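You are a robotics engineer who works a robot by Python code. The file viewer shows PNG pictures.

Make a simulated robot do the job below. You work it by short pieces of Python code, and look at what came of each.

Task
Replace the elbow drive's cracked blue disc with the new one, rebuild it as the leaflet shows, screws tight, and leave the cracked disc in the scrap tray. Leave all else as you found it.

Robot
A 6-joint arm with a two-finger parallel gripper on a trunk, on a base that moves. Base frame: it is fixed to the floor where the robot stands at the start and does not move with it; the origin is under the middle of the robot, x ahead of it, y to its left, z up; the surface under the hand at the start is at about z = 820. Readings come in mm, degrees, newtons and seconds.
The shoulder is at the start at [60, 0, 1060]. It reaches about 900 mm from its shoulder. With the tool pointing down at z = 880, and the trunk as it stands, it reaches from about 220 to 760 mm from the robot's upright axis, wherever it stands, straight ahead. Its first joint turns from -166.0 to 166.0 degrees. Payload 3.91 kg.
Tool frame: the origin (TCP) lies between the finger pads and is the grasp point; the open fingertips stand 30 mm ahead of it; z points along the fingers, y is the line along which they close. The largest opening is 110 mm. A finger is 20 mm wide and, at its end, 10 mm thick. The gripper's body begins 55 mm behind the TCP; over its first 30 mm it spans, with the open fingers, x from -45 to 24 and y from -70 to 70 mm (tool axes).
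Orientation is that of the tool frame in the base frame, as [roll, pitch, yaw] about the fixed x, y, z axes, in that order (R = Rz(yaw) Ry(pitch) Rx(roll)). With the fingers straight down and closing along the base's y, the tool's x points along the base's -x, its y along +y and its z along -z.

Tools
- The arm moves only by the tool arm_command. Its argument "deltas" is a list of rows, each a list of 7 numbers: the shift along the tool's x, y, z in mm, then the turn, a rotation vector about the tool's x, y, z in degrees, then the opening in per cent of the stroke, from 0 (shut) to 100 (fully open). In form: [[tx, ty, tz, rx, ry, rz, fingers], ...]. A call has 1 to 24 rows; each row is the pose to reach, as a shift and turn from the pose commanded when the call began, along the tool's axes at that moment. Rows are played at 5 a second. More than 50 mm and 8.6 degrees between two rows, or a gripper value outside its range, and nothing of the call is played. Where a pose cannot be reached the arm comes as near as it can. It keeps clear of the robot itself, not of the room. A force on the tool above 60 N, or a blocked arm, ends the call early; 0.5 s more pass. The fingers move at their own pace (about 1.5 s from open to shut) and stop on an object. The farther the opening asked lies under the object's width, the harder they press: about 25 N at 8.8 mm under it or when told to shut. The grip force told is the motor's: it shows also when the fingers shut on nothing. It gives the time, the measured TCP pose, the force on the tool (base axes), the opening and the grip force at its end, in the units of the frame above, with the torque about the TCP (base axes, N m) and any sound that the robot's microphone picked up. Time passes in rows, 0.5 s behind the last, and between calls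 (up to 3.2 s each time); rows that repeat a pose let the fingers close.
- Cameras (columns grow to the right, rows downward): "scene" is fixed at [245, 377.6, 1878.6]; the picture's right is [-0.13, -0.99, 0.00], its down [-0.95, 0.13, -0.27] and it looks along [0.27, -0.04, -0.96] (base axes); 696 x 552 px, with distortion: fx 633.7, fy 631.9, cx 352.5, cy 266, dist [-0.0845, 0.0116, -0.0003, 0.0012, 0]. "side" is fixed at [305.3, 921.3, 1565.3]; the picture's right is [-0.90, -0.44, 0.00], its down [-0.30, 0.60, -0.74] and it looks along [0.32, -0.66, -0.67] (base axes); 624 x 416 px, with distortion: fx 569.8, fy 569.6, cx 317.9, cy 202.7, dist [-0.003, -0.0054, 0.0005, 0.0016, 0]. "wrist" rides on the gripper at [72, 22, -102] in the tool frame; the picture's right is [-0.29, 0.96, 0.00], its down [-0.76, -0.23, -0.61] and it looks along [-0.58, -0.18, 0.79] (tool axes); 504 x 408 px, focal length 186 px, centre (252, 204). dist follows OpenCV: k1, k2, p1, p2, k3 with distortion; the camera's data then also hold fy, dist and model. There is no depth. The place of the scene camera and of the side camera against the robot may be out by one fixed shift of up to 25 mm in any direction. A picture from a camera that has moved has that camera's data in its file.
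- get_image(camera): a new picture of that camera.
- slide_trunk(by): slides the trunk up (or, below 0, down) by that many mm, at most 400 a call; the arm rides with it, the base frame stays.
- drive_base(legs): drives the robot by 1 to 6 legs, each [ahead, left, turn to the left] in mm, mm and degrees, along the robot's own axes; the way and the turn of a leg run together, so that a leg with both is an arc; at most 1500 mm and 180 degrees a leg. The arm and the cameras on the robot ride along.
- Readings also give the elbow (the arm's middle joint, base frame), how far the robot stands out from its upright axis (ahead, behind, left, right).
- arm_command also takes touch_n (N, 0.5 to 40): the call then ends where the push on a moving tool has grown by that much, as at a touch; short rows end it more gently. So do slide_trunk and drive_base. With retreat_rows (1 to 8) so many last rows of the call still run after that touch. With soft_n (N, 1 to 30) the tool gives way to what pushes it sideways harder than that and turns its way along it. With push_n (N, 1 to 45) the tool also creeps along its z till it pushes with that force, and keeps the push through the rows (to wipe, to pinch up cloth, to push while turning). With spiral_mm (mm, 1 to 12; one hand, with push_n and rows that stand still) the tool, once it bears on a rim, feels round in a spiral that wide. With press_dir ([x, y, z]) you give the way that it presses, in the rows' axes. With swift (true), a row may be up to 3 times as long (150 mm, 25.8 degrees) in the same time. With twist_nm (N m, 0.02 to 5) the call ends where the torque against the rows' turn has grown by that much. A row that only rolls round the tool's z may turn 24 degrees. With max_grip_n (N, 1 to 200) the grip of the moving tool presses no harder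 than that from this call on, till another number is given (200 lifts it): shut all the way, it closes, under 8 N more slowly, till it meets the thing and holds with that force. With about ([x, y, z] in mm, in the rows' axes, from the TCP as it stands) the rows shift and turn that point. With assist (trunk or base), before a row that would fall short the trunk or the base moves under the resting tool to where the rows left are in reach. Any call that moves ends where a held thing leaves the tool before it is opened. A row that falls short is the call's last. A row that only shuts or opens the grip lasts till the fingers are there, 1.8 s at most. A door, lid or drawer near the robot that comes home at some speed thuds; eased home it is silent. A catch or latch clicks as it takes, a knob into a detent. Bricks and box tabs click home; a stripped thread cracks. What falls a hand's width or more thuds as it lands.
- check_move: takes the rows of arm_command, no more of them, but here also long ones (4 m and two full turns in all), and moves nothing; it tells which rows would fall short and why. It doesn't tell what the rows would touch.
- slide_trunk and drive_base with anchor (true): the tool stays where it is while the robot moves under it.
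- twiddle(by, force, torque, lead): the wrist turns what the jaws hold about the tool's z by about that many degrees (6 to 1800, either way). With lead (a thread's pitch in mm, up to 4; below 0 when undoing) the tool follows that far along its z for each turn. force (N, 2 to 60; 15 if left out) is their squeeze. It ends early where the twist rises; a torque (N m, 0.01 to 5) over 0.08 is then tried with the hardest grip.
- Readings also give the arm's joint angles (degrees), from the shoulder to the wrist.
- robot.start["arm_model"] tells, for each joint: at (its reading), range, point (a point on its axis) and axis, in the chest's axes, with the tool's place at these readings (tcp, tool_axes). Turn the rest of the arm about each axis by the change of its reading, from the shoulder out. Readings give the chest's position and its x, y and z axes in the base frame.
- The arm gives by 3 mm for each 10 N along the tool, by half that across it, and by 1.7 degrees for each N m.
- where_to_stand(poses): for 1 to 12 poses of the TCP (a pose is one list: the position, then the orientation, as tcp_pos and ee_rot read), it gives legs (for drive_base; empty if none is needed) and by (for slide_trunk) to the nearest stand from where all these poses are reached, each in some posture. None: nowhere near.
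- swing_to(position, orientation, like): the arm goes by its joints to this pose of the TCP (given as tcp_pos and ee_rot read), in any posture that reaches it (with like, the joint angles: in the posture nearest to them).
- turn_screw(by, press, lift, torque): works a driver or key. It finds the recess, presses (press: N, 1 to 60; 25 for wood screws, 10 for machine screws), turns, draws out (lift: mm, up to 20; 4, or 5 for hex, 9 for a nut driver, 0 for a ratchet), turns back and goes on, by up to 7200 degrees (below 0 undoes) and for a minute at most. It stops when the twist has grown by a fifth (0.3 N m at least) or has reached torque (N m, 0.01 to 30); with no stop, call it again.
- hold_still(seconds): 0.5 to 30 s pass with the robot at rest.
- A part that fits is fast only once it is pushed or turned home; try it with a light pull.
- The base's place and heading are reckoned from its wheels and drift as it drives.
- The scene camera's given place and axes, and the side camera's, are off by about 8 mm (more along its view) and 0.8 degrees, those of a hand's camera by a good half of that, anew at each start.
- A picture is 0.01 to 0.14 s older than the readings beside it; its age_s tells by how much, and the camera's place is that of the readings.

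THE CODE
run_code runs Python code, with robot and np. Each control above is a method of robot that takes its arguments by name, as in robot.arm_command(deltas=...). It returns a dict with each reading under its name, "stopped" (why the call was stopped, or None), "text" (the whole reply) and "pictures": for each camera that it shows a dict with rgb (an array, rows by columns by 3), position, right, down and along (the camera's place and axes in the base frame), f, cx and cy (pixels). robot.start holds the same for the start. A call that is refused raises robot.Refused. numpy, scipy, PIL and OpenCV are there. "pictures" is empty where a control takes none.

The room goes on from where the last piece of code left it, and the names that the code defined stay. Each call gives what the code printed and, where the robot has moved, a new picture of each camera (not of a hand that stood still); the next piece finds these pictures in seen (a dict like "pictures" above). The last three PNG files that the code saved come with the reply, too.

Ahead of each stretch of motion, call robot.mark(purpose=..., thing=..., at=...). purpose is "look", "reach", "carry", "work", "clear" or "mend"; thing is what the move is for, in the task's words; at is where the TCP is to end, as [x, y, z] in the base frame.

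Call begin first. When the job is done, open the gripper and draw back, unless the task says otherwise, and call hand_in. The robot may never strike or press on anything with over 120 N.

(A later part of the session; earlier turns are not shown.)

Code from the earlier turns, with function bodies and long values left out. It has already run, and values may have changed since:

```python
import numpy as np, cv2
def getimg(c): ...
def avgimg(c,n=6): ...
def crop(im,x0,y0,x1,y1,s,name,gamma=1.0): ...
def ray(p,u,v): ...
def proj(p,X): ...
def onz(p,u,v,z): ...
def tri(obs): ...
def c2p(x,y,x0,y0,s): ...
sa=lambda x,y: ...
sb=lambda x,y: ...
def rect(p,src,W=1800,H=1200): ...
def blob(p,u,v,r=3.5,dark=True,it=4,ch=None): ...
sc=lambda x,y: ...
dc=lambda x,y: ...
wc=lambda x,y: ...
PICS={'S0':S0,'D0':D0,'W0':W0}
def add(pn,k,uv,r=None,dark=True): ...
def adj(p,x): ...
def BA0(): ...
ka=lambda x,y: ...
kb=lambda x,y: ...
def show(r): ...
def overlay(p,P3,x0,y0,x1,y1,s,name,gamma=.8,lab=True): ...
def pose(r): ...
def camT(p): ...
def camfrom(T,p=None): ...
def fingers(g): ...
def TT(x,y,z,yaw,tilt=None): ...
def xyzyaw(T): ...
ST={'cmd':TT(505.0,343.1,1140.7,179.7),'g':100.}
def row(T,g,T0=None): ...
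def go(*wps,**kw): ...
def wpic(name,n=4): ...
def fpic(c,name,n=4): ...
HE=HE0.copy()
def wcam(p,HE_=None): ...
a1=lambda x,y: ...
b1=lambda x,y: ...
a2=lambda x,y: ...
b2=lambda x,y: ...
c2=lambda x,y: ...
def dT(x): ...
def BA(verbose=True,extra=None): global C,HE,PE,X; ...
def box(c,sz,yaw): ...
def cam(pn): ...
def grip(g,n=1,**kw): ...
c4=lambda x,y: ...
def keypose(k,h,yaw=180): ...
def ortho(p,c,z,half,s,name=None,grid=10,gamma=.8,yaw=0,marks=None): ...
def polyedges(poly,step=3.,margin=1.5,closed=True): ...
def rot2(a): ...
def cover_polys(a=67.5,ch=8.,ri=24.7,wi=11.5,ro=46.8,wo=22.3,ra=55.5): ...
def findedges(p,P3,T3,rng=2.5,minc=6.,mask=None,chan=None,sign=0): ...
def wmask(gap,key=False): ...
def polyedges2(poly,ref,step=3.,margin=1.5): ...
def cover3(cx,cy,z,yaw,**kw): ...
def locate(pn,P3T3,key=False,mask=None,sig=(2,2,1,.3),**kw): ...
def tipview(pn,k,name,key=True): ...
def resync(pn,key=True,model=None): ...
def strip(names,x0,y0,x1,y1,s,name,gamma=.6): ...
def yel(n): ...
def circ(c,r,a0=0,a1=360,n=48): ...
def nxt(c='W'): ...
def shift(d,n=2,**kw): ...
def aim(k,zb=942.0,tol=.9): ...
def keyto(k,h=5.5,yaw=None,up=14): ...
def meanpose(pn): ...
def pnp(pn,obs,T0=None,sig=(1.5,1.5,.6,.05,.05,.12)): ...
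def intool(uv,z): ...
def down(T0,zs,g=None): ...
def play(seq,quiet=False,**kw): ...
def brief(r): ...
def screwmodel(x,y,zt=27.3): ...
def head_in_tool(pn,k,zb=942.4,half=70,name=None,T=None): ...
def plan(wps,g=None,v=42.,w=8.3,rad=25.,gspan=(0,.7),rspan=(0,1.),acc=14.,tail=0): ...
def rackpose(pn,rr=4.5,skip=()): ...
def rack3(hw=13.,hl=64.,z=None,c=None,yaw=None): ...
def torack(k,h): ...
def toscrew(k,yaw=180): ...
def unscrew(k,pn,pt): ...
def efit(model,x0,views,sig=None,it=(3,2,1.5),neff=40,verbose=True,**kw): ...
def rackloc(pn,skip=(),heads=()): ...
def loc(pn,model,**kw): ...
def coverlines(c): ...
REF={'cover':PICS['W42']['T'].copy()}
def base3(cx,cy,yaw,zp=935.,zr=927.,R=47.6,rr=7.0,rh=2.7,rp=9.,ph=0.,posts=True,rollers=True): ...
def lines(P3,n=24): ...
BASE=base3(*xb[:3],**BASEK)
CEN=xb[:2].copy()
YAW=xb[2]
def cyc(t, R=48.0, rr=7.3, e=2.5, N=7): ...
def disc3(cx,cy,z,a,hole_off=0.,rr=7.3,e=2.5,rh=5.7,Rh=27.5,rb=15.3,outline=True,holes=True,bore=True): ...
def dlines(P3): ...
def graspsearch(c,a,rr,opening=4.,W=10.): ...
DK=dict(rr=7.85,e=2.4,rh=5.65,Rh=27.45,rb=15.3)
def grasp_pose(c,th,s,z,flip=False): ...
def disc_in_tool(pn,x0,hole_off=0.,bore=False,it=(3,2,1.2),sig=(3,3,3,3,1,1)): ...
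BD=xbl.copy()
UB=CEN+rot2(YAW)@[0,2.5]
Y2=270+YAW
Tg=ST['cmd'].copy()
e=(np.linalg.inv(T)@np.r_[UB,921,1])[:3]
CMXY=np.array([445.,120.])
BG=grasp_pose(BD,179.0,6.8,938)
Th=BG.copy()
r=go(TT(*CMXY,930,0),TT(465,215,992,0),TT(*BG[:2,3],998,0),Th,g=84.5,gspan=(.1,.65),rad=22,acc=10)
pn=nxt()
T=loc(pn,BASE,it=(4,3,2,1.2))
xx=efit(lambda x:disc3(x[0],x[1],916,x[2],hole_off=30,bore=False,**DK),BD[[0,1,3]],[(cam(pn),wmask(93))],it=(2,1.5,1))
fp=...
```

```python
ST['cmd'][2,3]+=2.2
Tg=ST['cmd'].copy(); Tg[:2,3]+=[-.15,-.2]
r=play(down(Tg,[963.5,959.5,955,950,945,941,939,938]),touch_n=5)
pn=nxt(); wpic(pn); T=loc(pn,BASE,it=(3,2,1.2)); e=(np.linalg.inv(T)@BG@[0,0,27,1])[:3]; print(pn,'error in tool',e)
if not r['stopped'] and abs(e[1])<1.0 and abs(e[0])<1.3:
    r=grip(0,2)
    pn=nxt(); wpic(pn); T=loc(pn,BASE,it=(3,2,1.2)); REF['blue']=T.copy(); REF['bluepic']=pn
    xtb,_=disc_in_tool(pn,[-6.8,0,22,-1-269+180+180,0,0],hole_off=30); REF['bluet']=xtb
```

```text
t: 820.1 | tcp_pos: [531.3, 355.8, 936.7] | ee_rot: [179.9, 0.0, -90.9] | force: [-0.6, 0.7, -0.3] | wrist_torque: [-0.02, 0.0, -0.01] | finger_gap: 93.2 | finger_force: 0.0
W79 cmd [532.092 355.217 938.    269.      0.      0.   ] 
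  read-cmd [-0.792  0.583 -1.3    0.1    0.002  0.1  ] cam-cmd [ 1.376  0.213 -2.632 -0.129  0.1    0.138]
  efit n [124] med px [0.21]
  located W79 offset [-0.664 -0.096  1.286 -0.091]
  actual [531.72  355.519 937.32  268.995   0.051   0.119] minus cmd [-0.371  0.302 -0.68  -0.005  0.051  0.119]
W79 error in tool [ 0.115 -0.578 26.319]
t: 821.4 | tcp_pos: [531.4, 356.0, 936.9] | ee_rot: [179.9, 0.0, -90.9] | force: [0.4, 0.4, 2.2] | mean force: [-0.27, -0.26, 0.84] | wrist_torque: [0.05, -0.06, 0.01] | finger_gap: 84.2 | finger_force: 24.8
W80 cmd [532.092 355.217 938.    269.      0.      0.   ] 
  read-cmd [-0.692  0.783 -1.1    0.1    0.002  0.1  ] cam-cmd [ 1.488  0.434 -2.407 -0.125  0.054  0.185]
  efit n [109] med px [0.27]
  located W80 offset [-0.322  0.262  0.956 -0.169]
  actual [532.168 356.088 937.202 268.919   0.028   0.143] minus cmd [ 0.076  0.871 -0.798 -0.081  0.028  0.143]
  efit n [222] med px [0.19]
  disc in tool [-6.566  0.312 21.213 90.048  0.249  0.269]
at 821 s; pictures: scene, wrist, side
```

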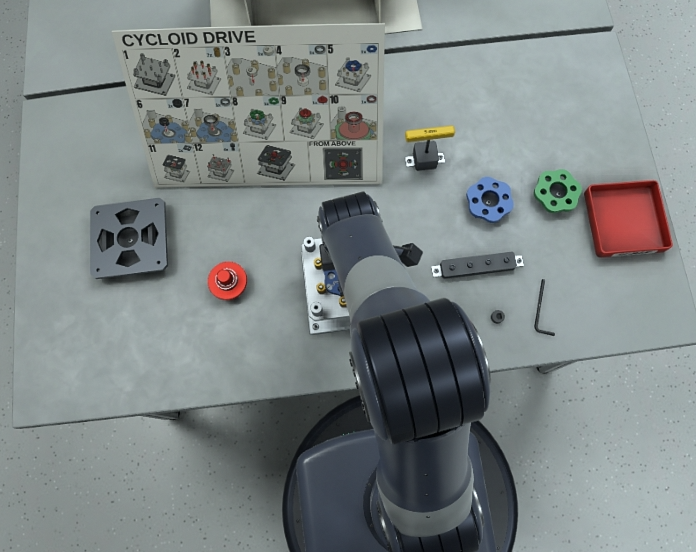

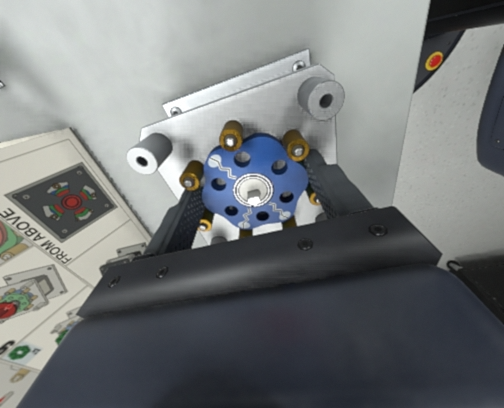

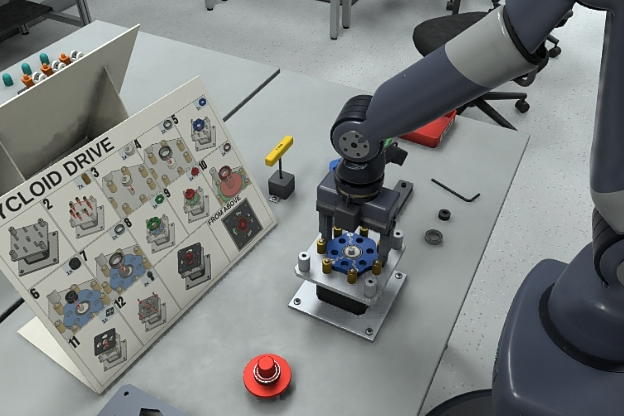

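```python
TRAY=np.array([584.,-143.])
robot.mark(purpose='carry',thing='cracked blue disc to the scrap tray',at=[*TRAY,856])
Tl=ST['cmd'].copy(); Tl[0,3]+=.3
r=play(down(Tl,[939.2,941,943.5,946.5,950,954,958,962,967]),touch_n=8)
pn=nxt(); wpic(pn); dn=nxt('D'); fpic('side',dn); print(pn,dn); T=loc(pn,BASE,it=(3,2,1.2)); REF['blueup']=pn
xt2,_=disc_in_tool(pn,xtb,hole_off=30)
strip([REF['bluepic'],pn],170,100,335,250,5,'a.png',.8); crop(PICS[dn]['rgb'],295,200,410,305,10,'b.png',.7)
```

```text
t: 823.6 | tcp_pos: [532.0, 356.8, 964.8] | ee_rot: [179.8, 0.0, -91.1] | force: [-0.3, -0.7, -0.9] | wrist_torque: [0.02, 0.02, 0.01] | finger_gap: 84.2 | finger_force: 25.1
W81 cmd [532.392 355.217 967.    269.      0.      0.   ] 
  read-cmd [-0.392  1.583 -2.2   -0.1    0.004  0.2  ] cam-cmd [-0.477  2.27  -1.81  -0.077  0.176  0.075]
W81 D82
  efit n [147] med px [0.27]
  located W81 offset [-0.561 -1.123 -0.533 -0.039]
  actual [531.396 356.021 964.462 268.972   0.09    0.138] minus cmd [-0.995  0.804 -2.538 -0.028  0.09   0.138]
  efit n [225] med px [0.2]
  disc in tool [-6.635  0.307 21.433 89.927  0.37   0.055]
at 824 s; pictures: scene, wrist, side, a.png, b.png
```

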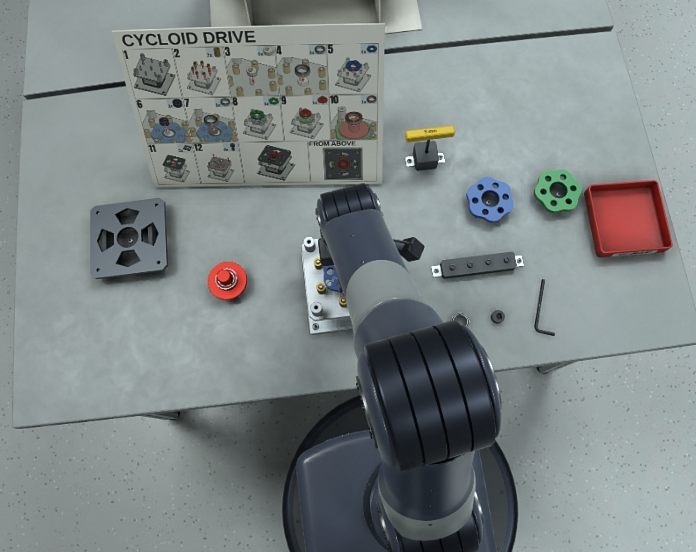

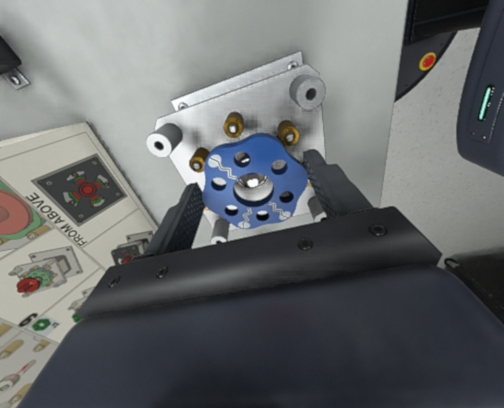

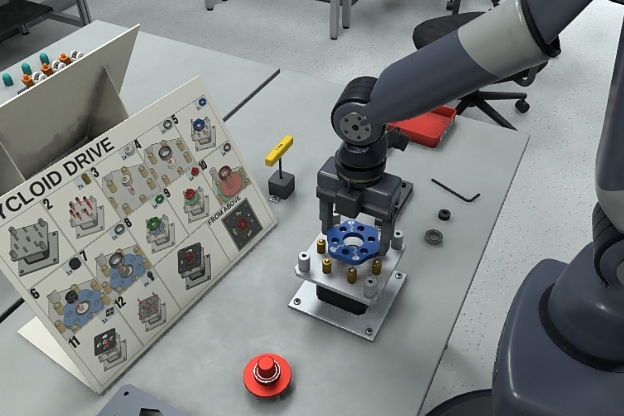

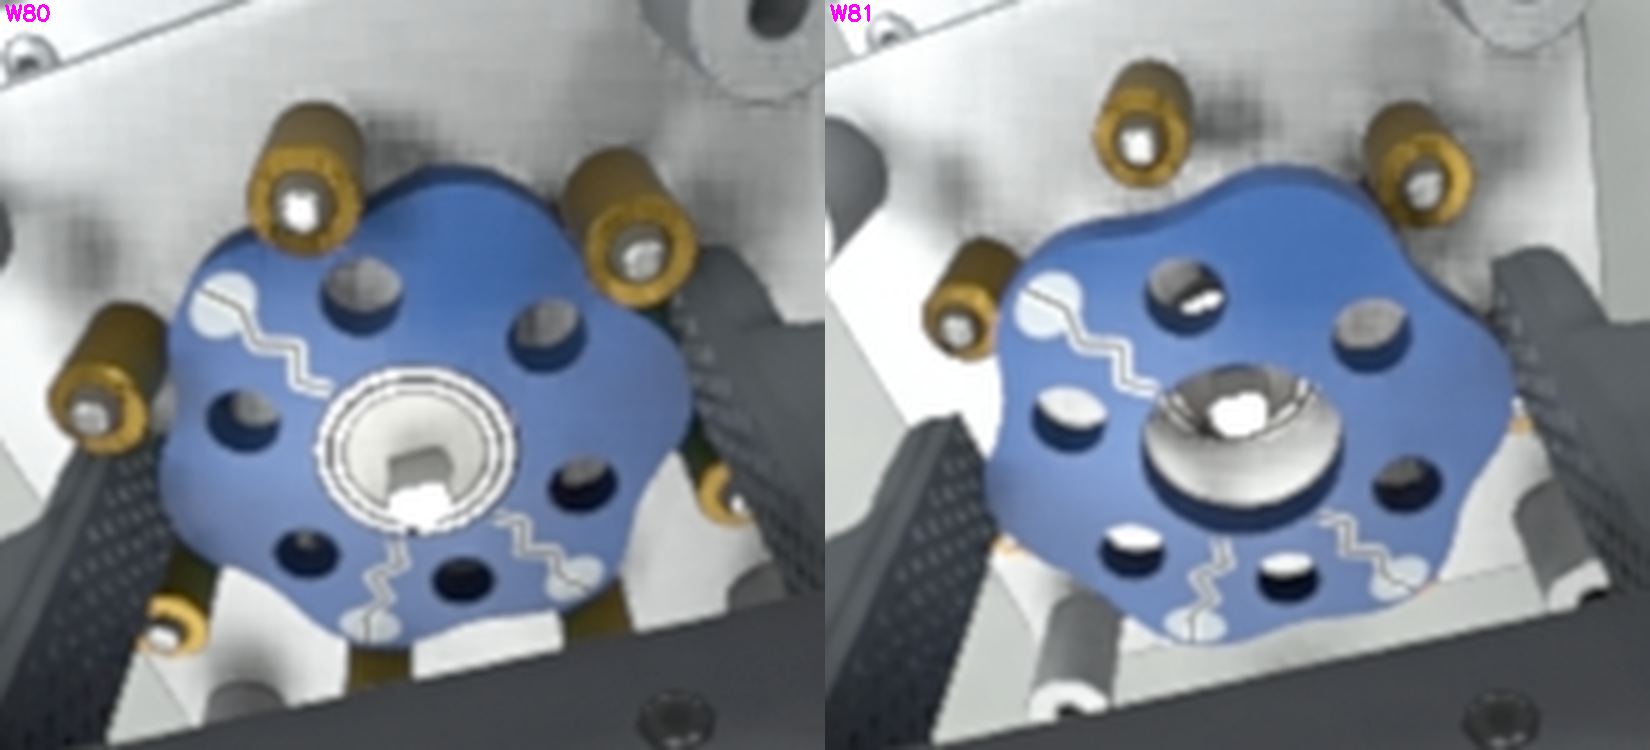

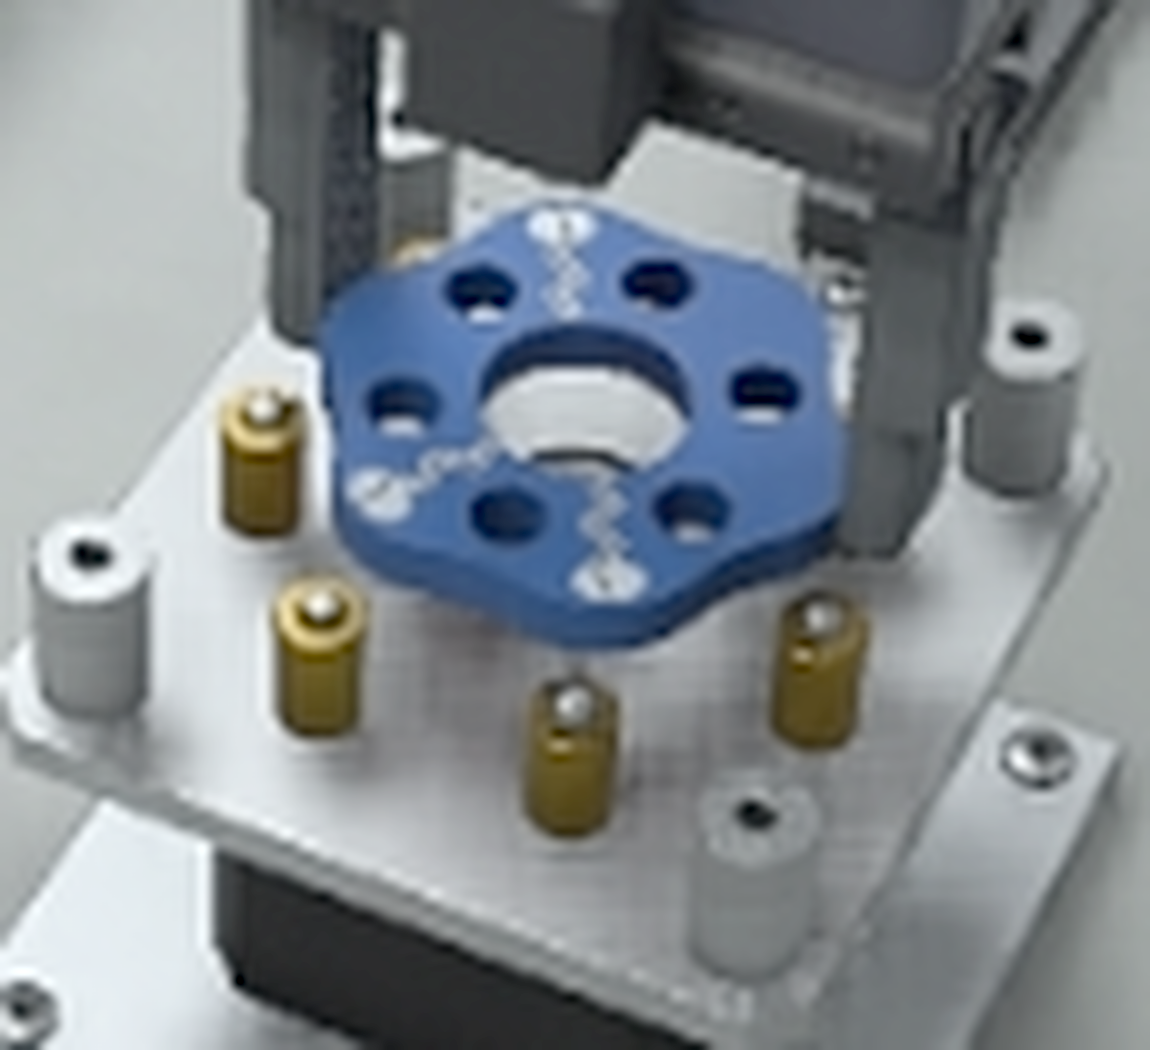

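```python
def sq3(cx,cy,z,yaw,a):
    pl=np.array([[a,-a],[a,a],[-a,a],[-a,-a]]); ref=pl/a*62; p_,t_=polyedges2(pl,ref,step=4,margin=10)
    return np.c_[p_@rot2(yaw).T+[cx,cy],np.full(len(p_),z)],np.c_[t_@rot2(yaw).T,np.zeros(len(p_))]
TR=[587.,-143.5,850.,-3.,64.]
m=[np.vstack([sq3(*TR)[0]])]
ortho(cam('S76'),np.array(TR[:2]),850,80,6,'a.png',marks=m); ortho(cam('D77'),np.array(TR[:2]),850,80,6,'b.png',marks=m); ortho(cam('S76'),CEN,916,55,9,'c.png',yaw=YAW);
```

```text
at 824 s; pictures: a.png, b.png, c.png
```

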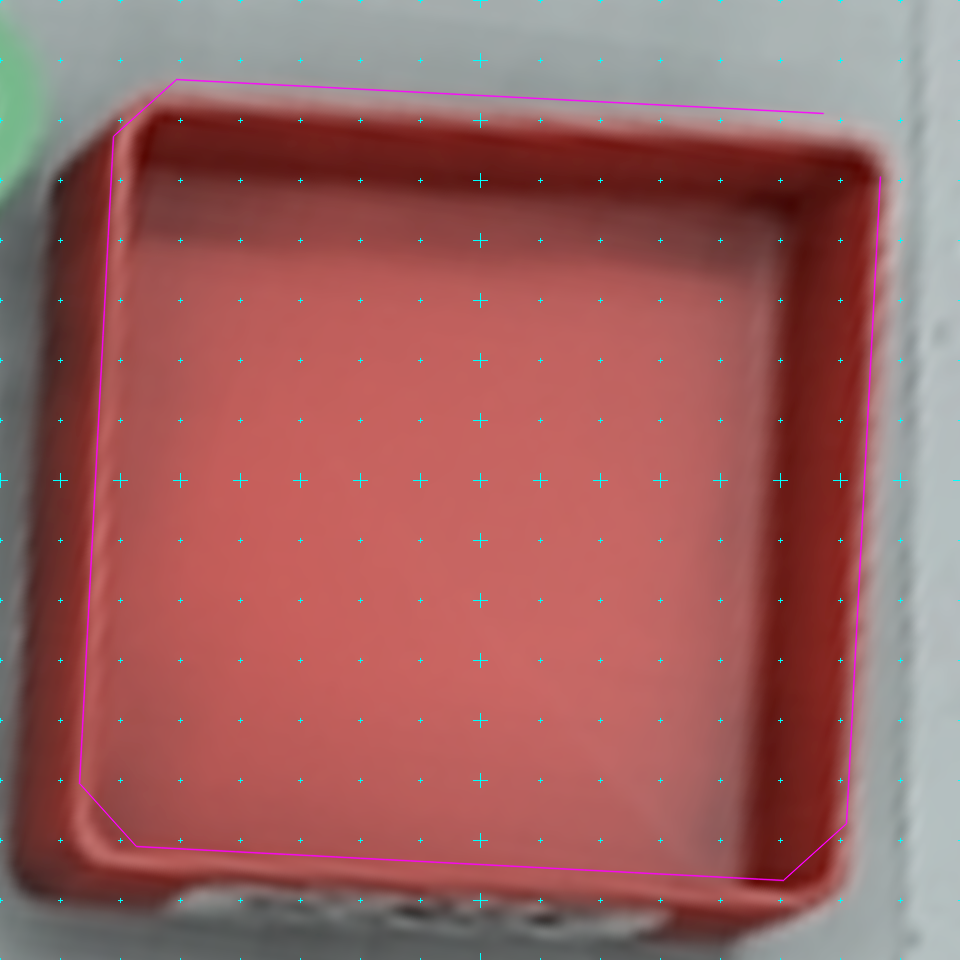

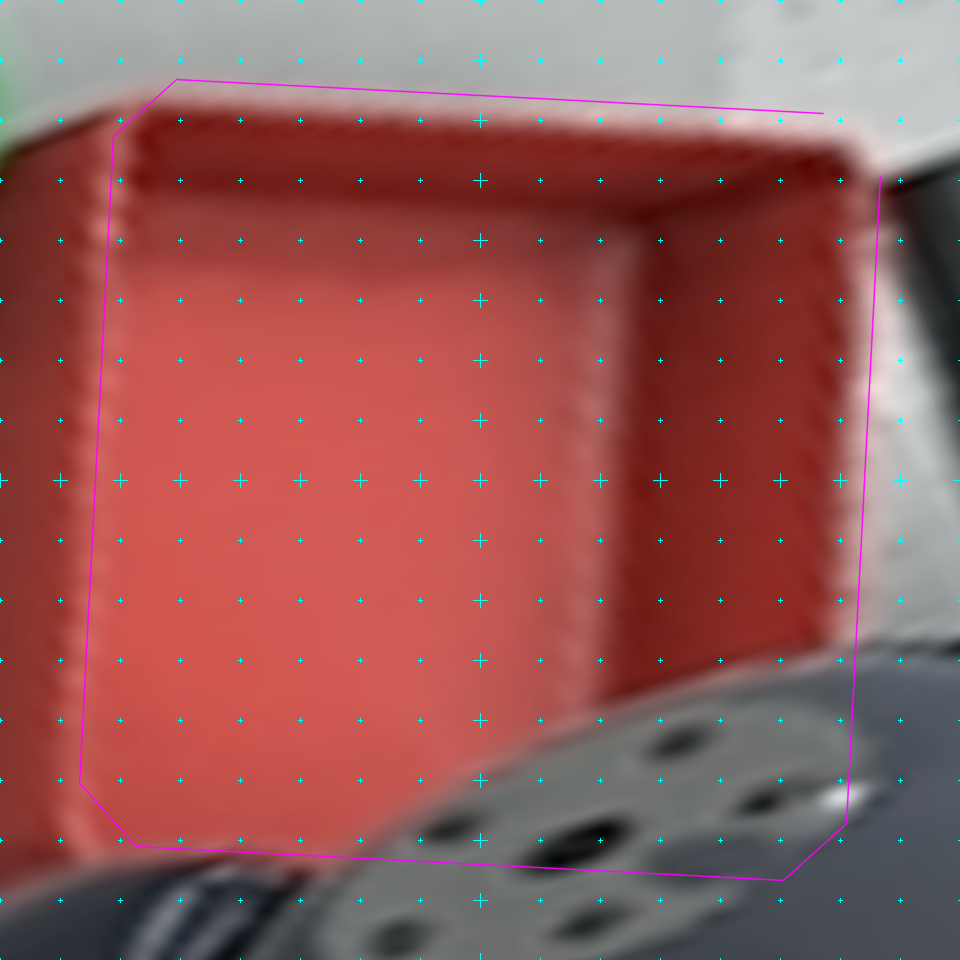

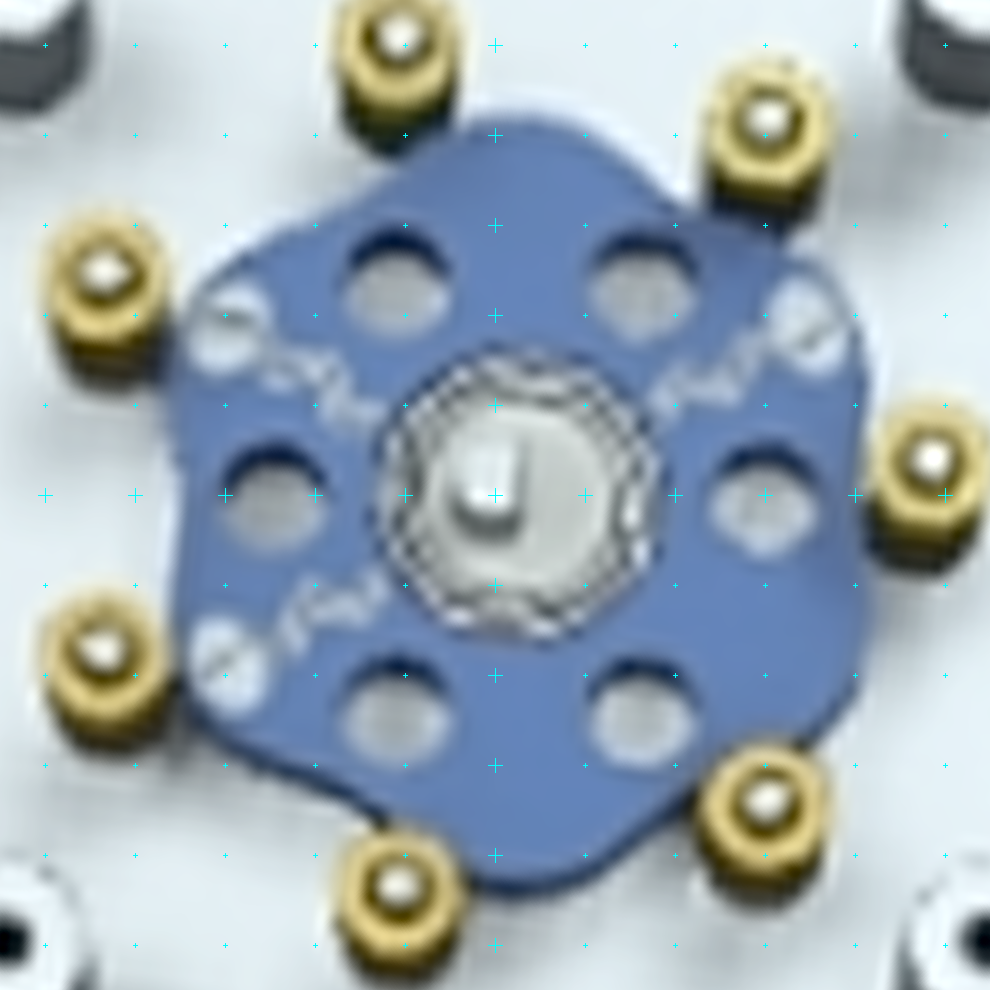

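```python
import inspect
for k,v in REF.items():
    print(k, xyzyaw(v) if getattr(v,'shape',None)==(4,4) else v)
from PIL import Image
p=fpic('scene',nxt('S')); Image.fromarray(p['rgb']).resize((1392,1104),Image.LANCZOS).save('s.png')
p=fpic('side',nxt('D')); Image.fromarray(p['rgb']).resize((1248,832),Image.LANCZOS).save('d.png')
Image.fromarray(PICS['W81']['rgb']).resize((1008,816),Image.LANCZOS).save('w.png')
```

```text
cover [532.348 364.384 964.53  179.104   0.096  -0.039]
coverrest [672.5   739.    871.5   178.992   0.     -0.   ]
hub [532.935 364.808 973.942 179.167   0.051   0.027]
hubpic W49
hubrest [570.    570.    885.9   178.992   0.     -0.   ]
green [535.364 374.11  948.353 242.434   0.016   0.13 ]
greenpic W56
greent [ 7.607  0.326 21.638 26.329  0.631  0.343]
greenrest [655.5 -25.5 865.1 242.3   0.    0. ]
brg [532.87  367.417 947.904 269.059   0.306   0.34 ]
brgpic W63
brgrest [445.    185.    850.6   268.968   0.      0.   ]
brgrestpic W66
campre W72
cam [532.801 367.346 947.712 269.024  -0.116   0.033]
campic W73
camup W74
camrest [445.    120.    849.9   268.968   0.      0.   ]
camrestpic W75
bluehover W78
blue [532.168 356.088 937.202 268.919   0.028   0.143]
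bluepic W80
bluet [-6.566  0.312 21.213 90.048  0.249  0.269]
blueup W81
at 824 s; pictures: s.png, d.png, w.png
```

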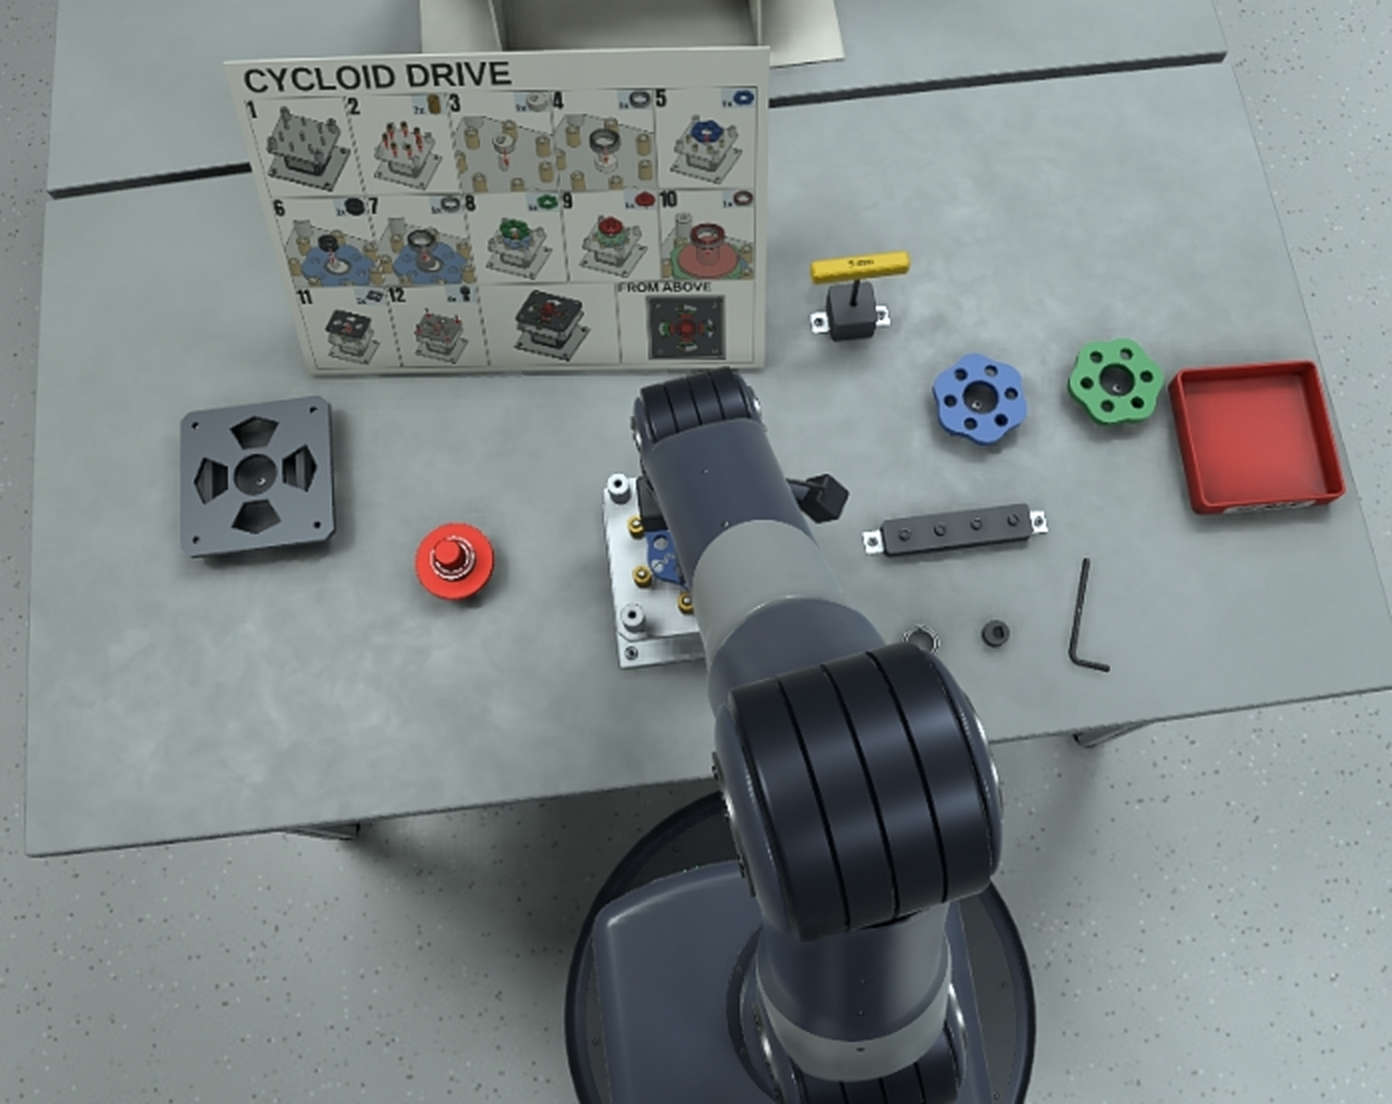

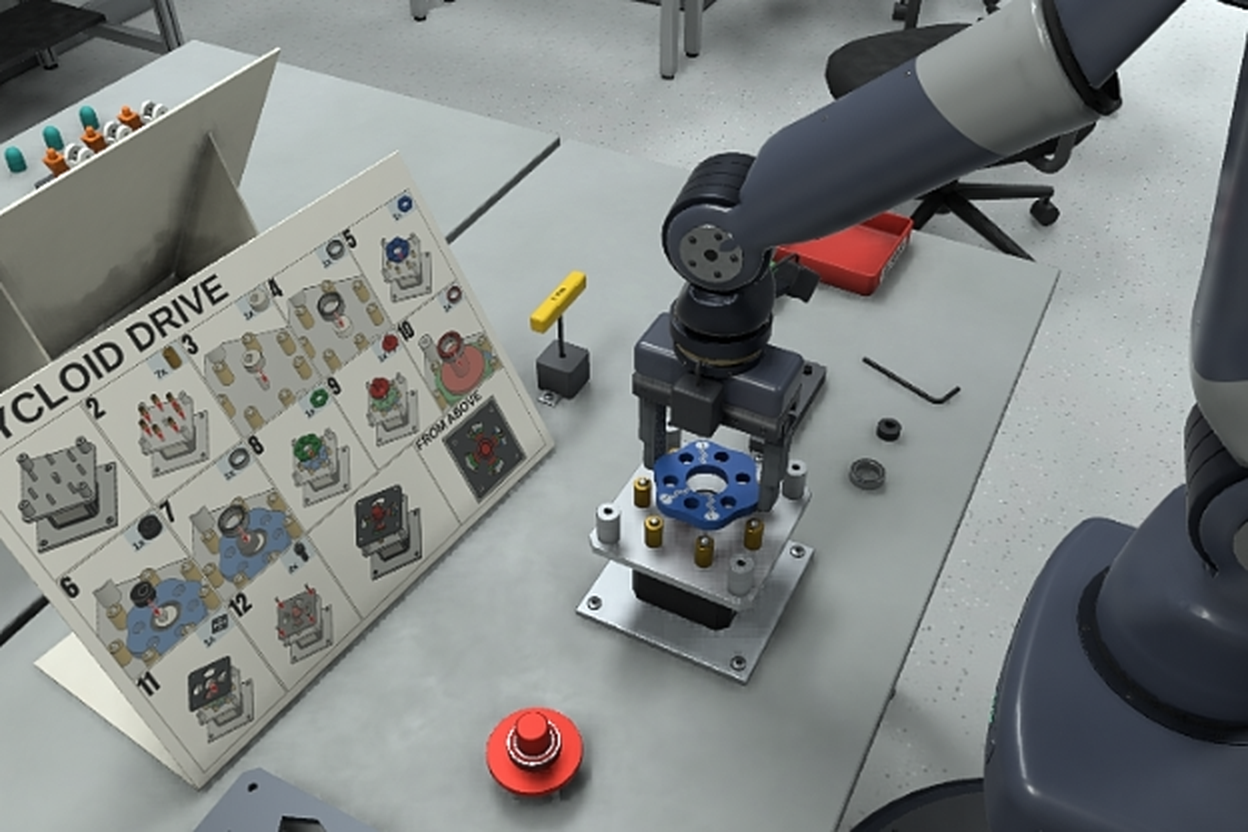

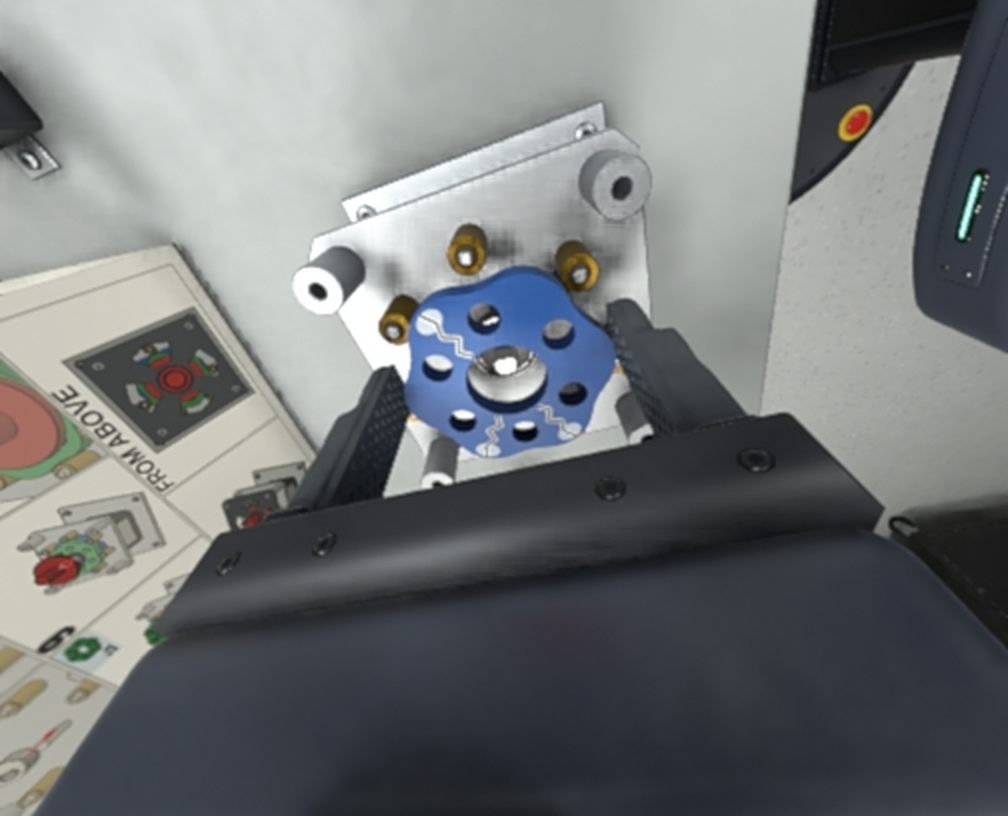

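```python
robot.mark(purpose="carry", thing="cracked blue disc to the scrap tray", at=[581.5,-145,853])
r=go(TT(532.4,355.2,1000,0),TT(581.5,-145,960,0),TT(581.5,-145,892,222),rad=30,acc=10,rspan=(.08,.9))
p=wpic(nxt()); 
tr=np.array([[61,61],[61,-61],[-61,-61],[-61,61],[61,61]])@rot2(-3).T+[583.5,-143]
overlay(wcam(p),{'t':np.c_[tr,np.full(5,849)],'f':np.c_[tr,np.full(5,822)]},0,0,504,408,2,'w.png')
```

```text
t: 828.2 | tcp_pos: [582.0, -144.4, 888.8] | ee_rot: [179.8, 0.0, -137.7] | force: [0.0, 0.2, -0.6] | wrist_torque: [-0.03, -0.01, -0.02] | finger_gap: 84.2 | finger_force: 24.6
W85 cmd [ 581.5 -145.   892.   222.     0.     0. ] 
  read-cmd [ 0.5    0.6   -3.2    0.3    0.148  0.135] cam-cmd [ 0.912 -0.105 -2.693  0.116  0.072  0.028]
at 828 s; pictures: scene, wrist, side, w.png
```

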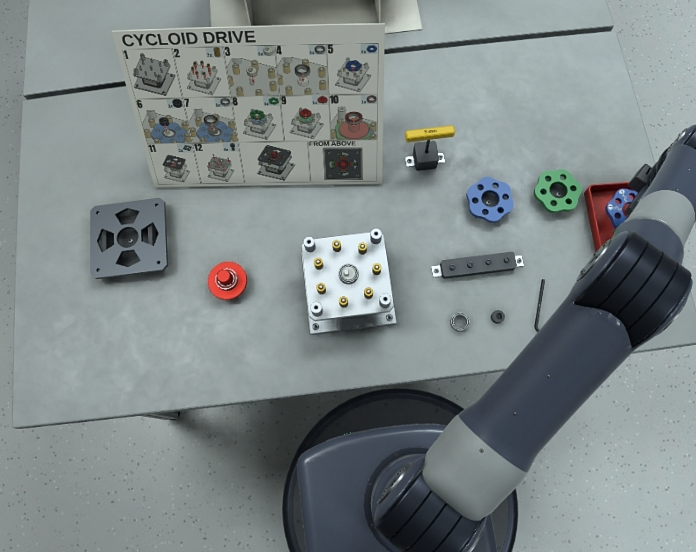

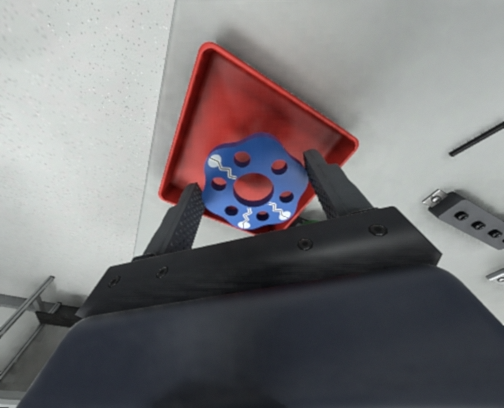

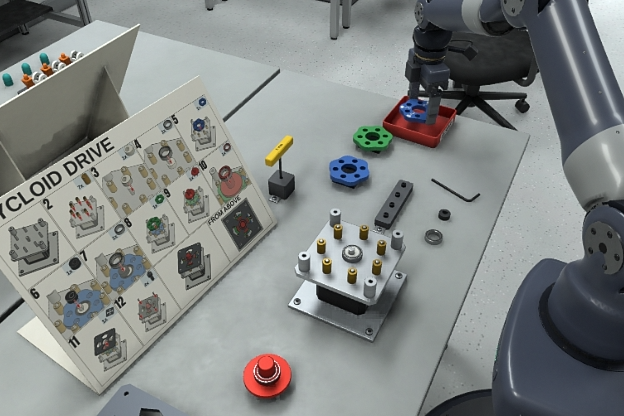

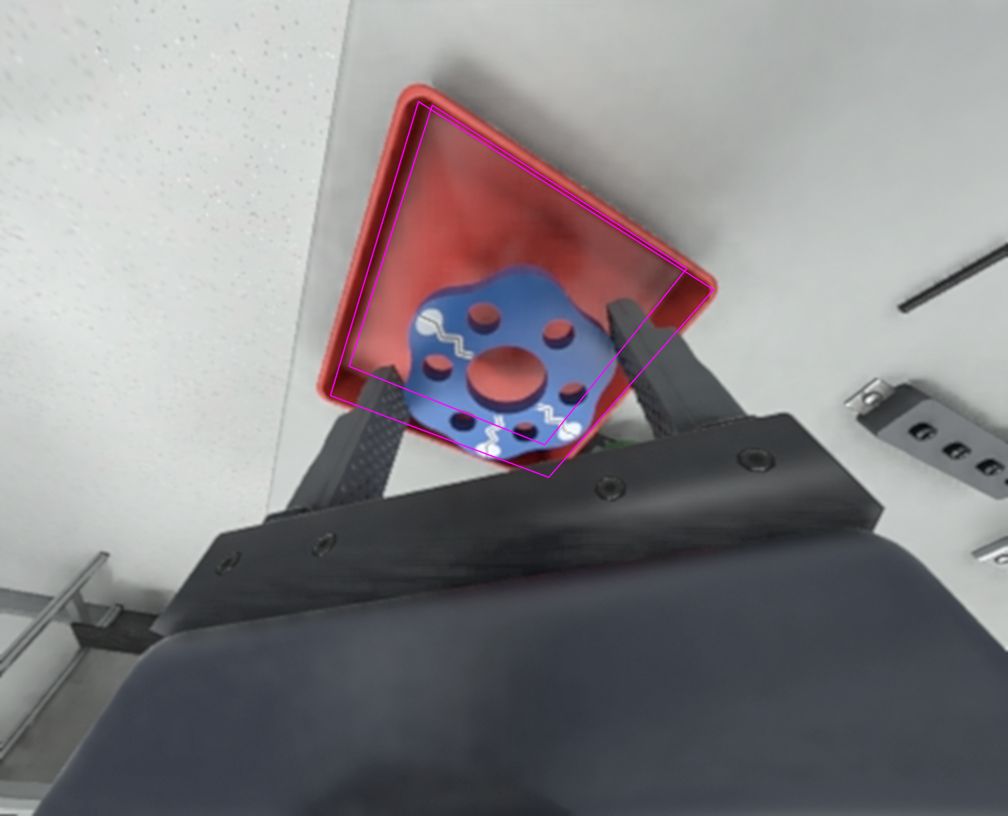

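```python
fpic('scene',nxt('S'),8); fpic('side',nxt('D'),8); print(list(PICS)[-2:])
T=TT(581.5,-145,892,222)
r=play(down(T,[884,874,866]),quiet=True)
r=play(down(T,[862,859,857,855.5,854,852.5,851]),touch_n=4)
print(xyzyaw(ST['cmd']))
```

```text
['S86', 'D87']
t: 830.6 | tcp_pos: [581.3, -144.2, 854.6] | ee_rot: [179.8, 0.0, -137.7] | force: [-0.1, 0.2, 0.1] | wrist_torque: [0.0, -0.01, 0.0] | finger_gap: 84.2 | finger_force: 24.9 | stopped in row 5: the force on the tool changed by as much as was asked; the commanded pose now lies on the row's line, as far along as the tool got
[ 581.5 -145.   854.6  222.     0.     0. ]
at 831 s; pictures: scene, wrist, side
```

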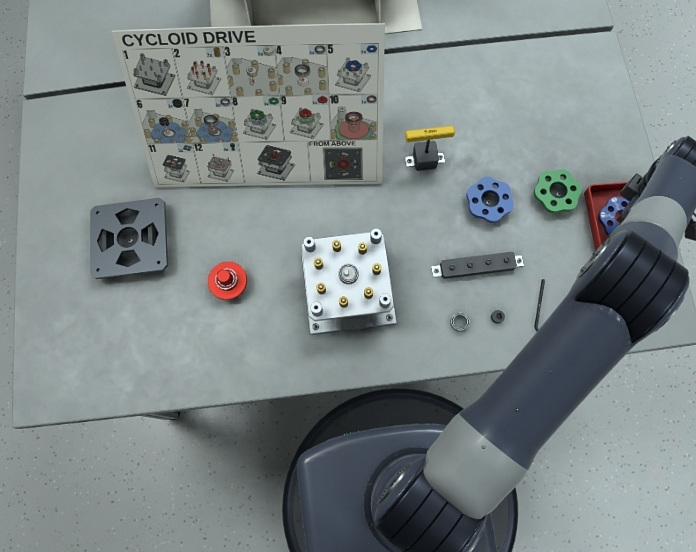

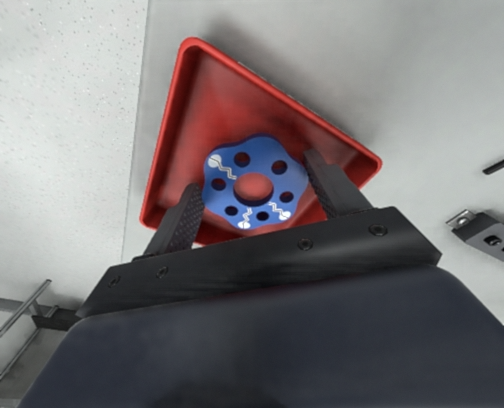

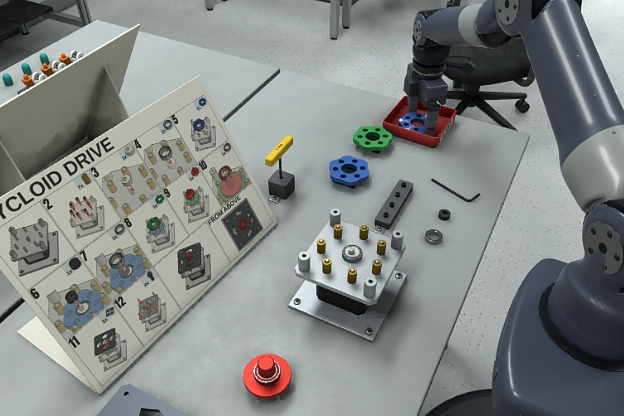

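```python
robot.mark(purpose="clear", thing="cracked blue disc in the scrap tray", at=[581.5,-145,900])
r=grip(84.5,quiet=True); print(r['finger_gap'])
NB=np.array([653.0,93.3,843.2,-1.06])
GN=grasp_pose(NB,179,6.8,864.5); print(xyzyaw(GN))
robot.mark(purpose="reach", thing="new blue disc", at=[float(v) for v in GN[:3,3]])
H=GN.copy(); H[2,3]=884
r=go(TT(581.5,-145,915,0),TT(GN[0,3],GN[1,3],915,0),H,rad=22,acc=10,rspan=(.1,.95))
pn=nxt(); p=wpic(pn)
x,mdl=disc_in_tool(pn,[-6.8,0,884-843.2,90,0,0],hole_off=30,bore=True,it=(5,3,2,1.2),sig=(3,3,3,3,.3,.3))
hc=camfrom(HE,p); P3,_=mdl(x)
overlay(hc,{'d':P3[:120],'b':P3[-48:]},150,80,370,260,5,'w.png')
```

```text
93.3
[652.881  86.501 864.5   269.      0.      0.   ]
t: 834.7 | tcp_pos: [652.8, 87.0, 883.3] | ee_rot: [179.6, 0.0, -91.1] | force: [0.3, 0.5, 1.2] | wrist_torque: [0.02, -0.02, 0.0] | finger_gap: 93.3 | finger_force: 0.1
W88 cmd [652.881  86.501 884.    269.      0.      0.   ] 
  read-cmd [-0.081  0.499 -0.7   -0.1    0.008  0.4  ] cam-cmd [ 0.515 -0.153 -0.425 -0.121  0.108  0.397]
  efit n [311] med px [0.13]
  disc in tool [-6.019  0.749 40.603 90.037  0.167  0.074]
at 835 s; pictures: scene, wrist, side, w.png
```

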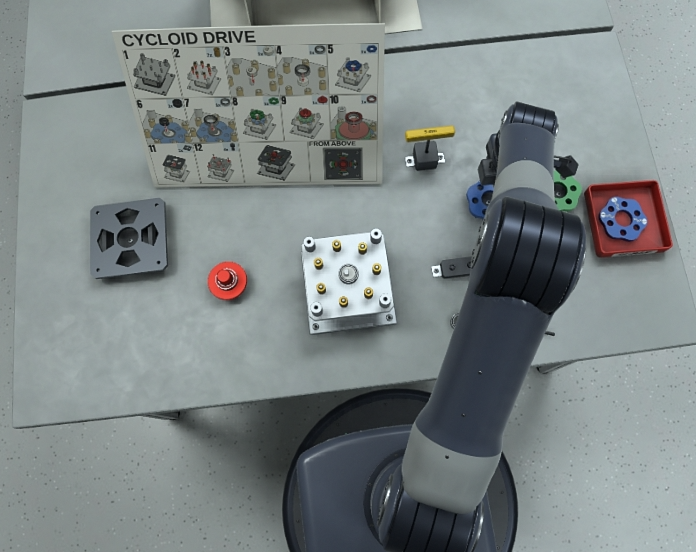

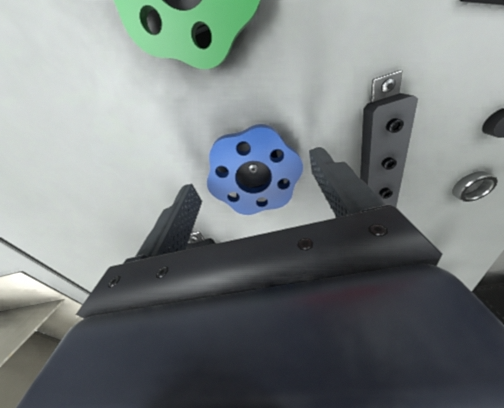

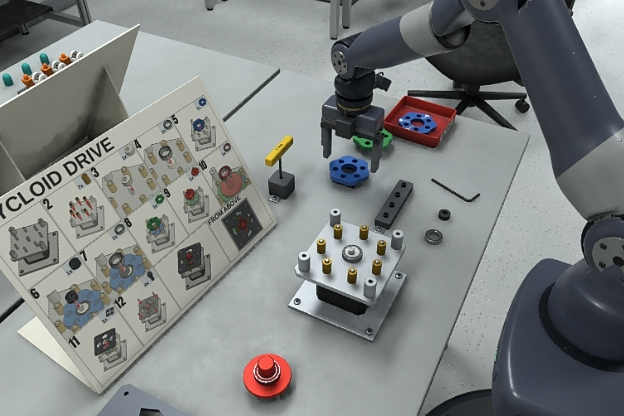

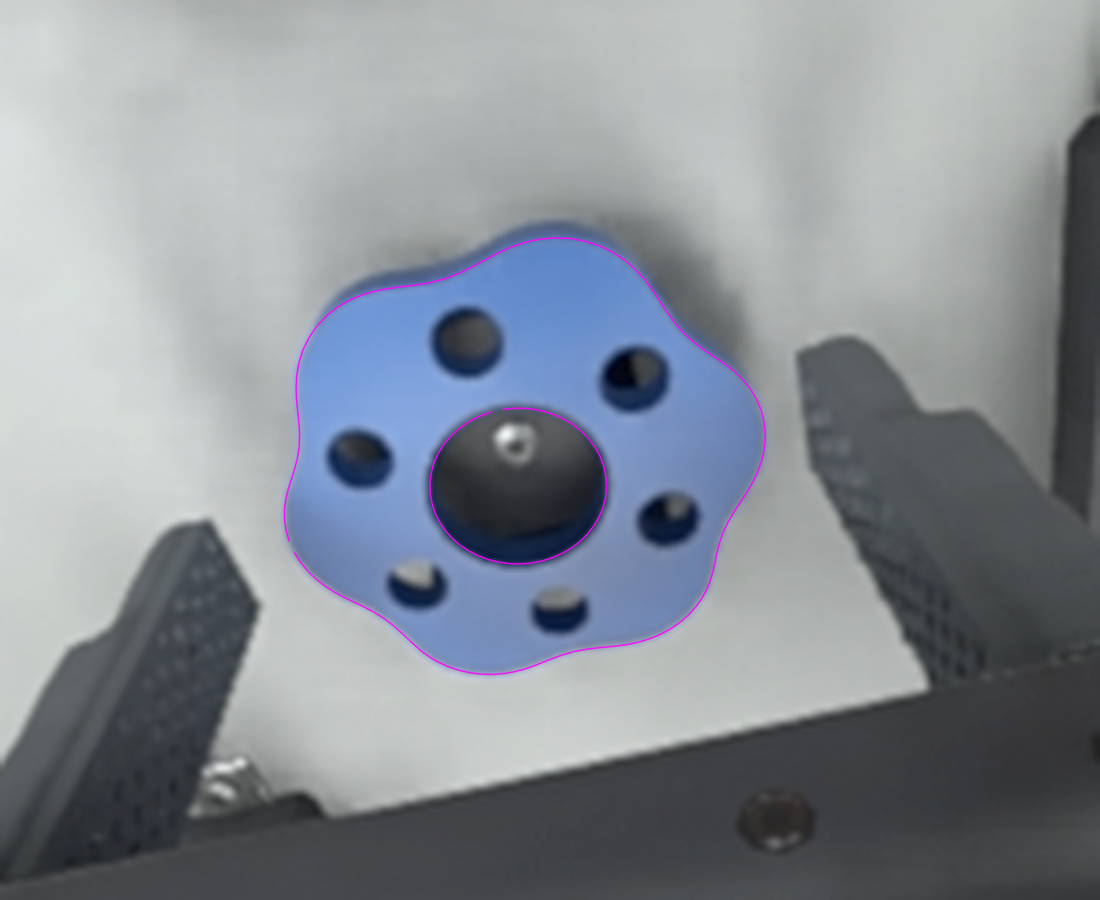

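```python
T=ST['cmd'].copy(); T[0,3]-=0.45; T[1,3]-=0.45
r=play(down(T,[878,871,866.5,864.6]),quiet=True)
r=grip(0); 
pn=nxt(); p=wpic(pn)
x,mdl=disc_in_tool(pn,[-6.6,.3,21.2,90,0,0],hole_off=30,bore=True,it=(3,2,1.2))
hc=camfrom(HE,p); P3,_=mdl(x)
overlay(hc,{'d':P3[:120],'b':P3[-48:]},150,80,370,260,5,'w.png')
```

```text
t: 836.9 | tcp_pos: [652.7, 86.5, 863.7] | ee_rot: [179.9, 0.0, -91.0] | force: [-1.3, -0.4, 2.3] | mean force: [-0.31, 0.06, 1.13] | wrist_torque: [0.01, 0.09, 0.0] | finger_gap: 84.4 | finger_force: 25.6
W89 cmd [652.431  86.051 864.6   269.      0.      0.   ] 
  read-cmd [ 0.269  0.449 -0.9    0.     0.002  0.1  ] cam-cmd [ 0.742 -0.793  0.841 -0.171  0.069  0.109]
  efit n [276] med px [0.12]
  disc in tool [-6.647  0.355 21.941 89.958  0.445  0.291]
at 837 s; pictures: scene, wrist, side, w.png
```

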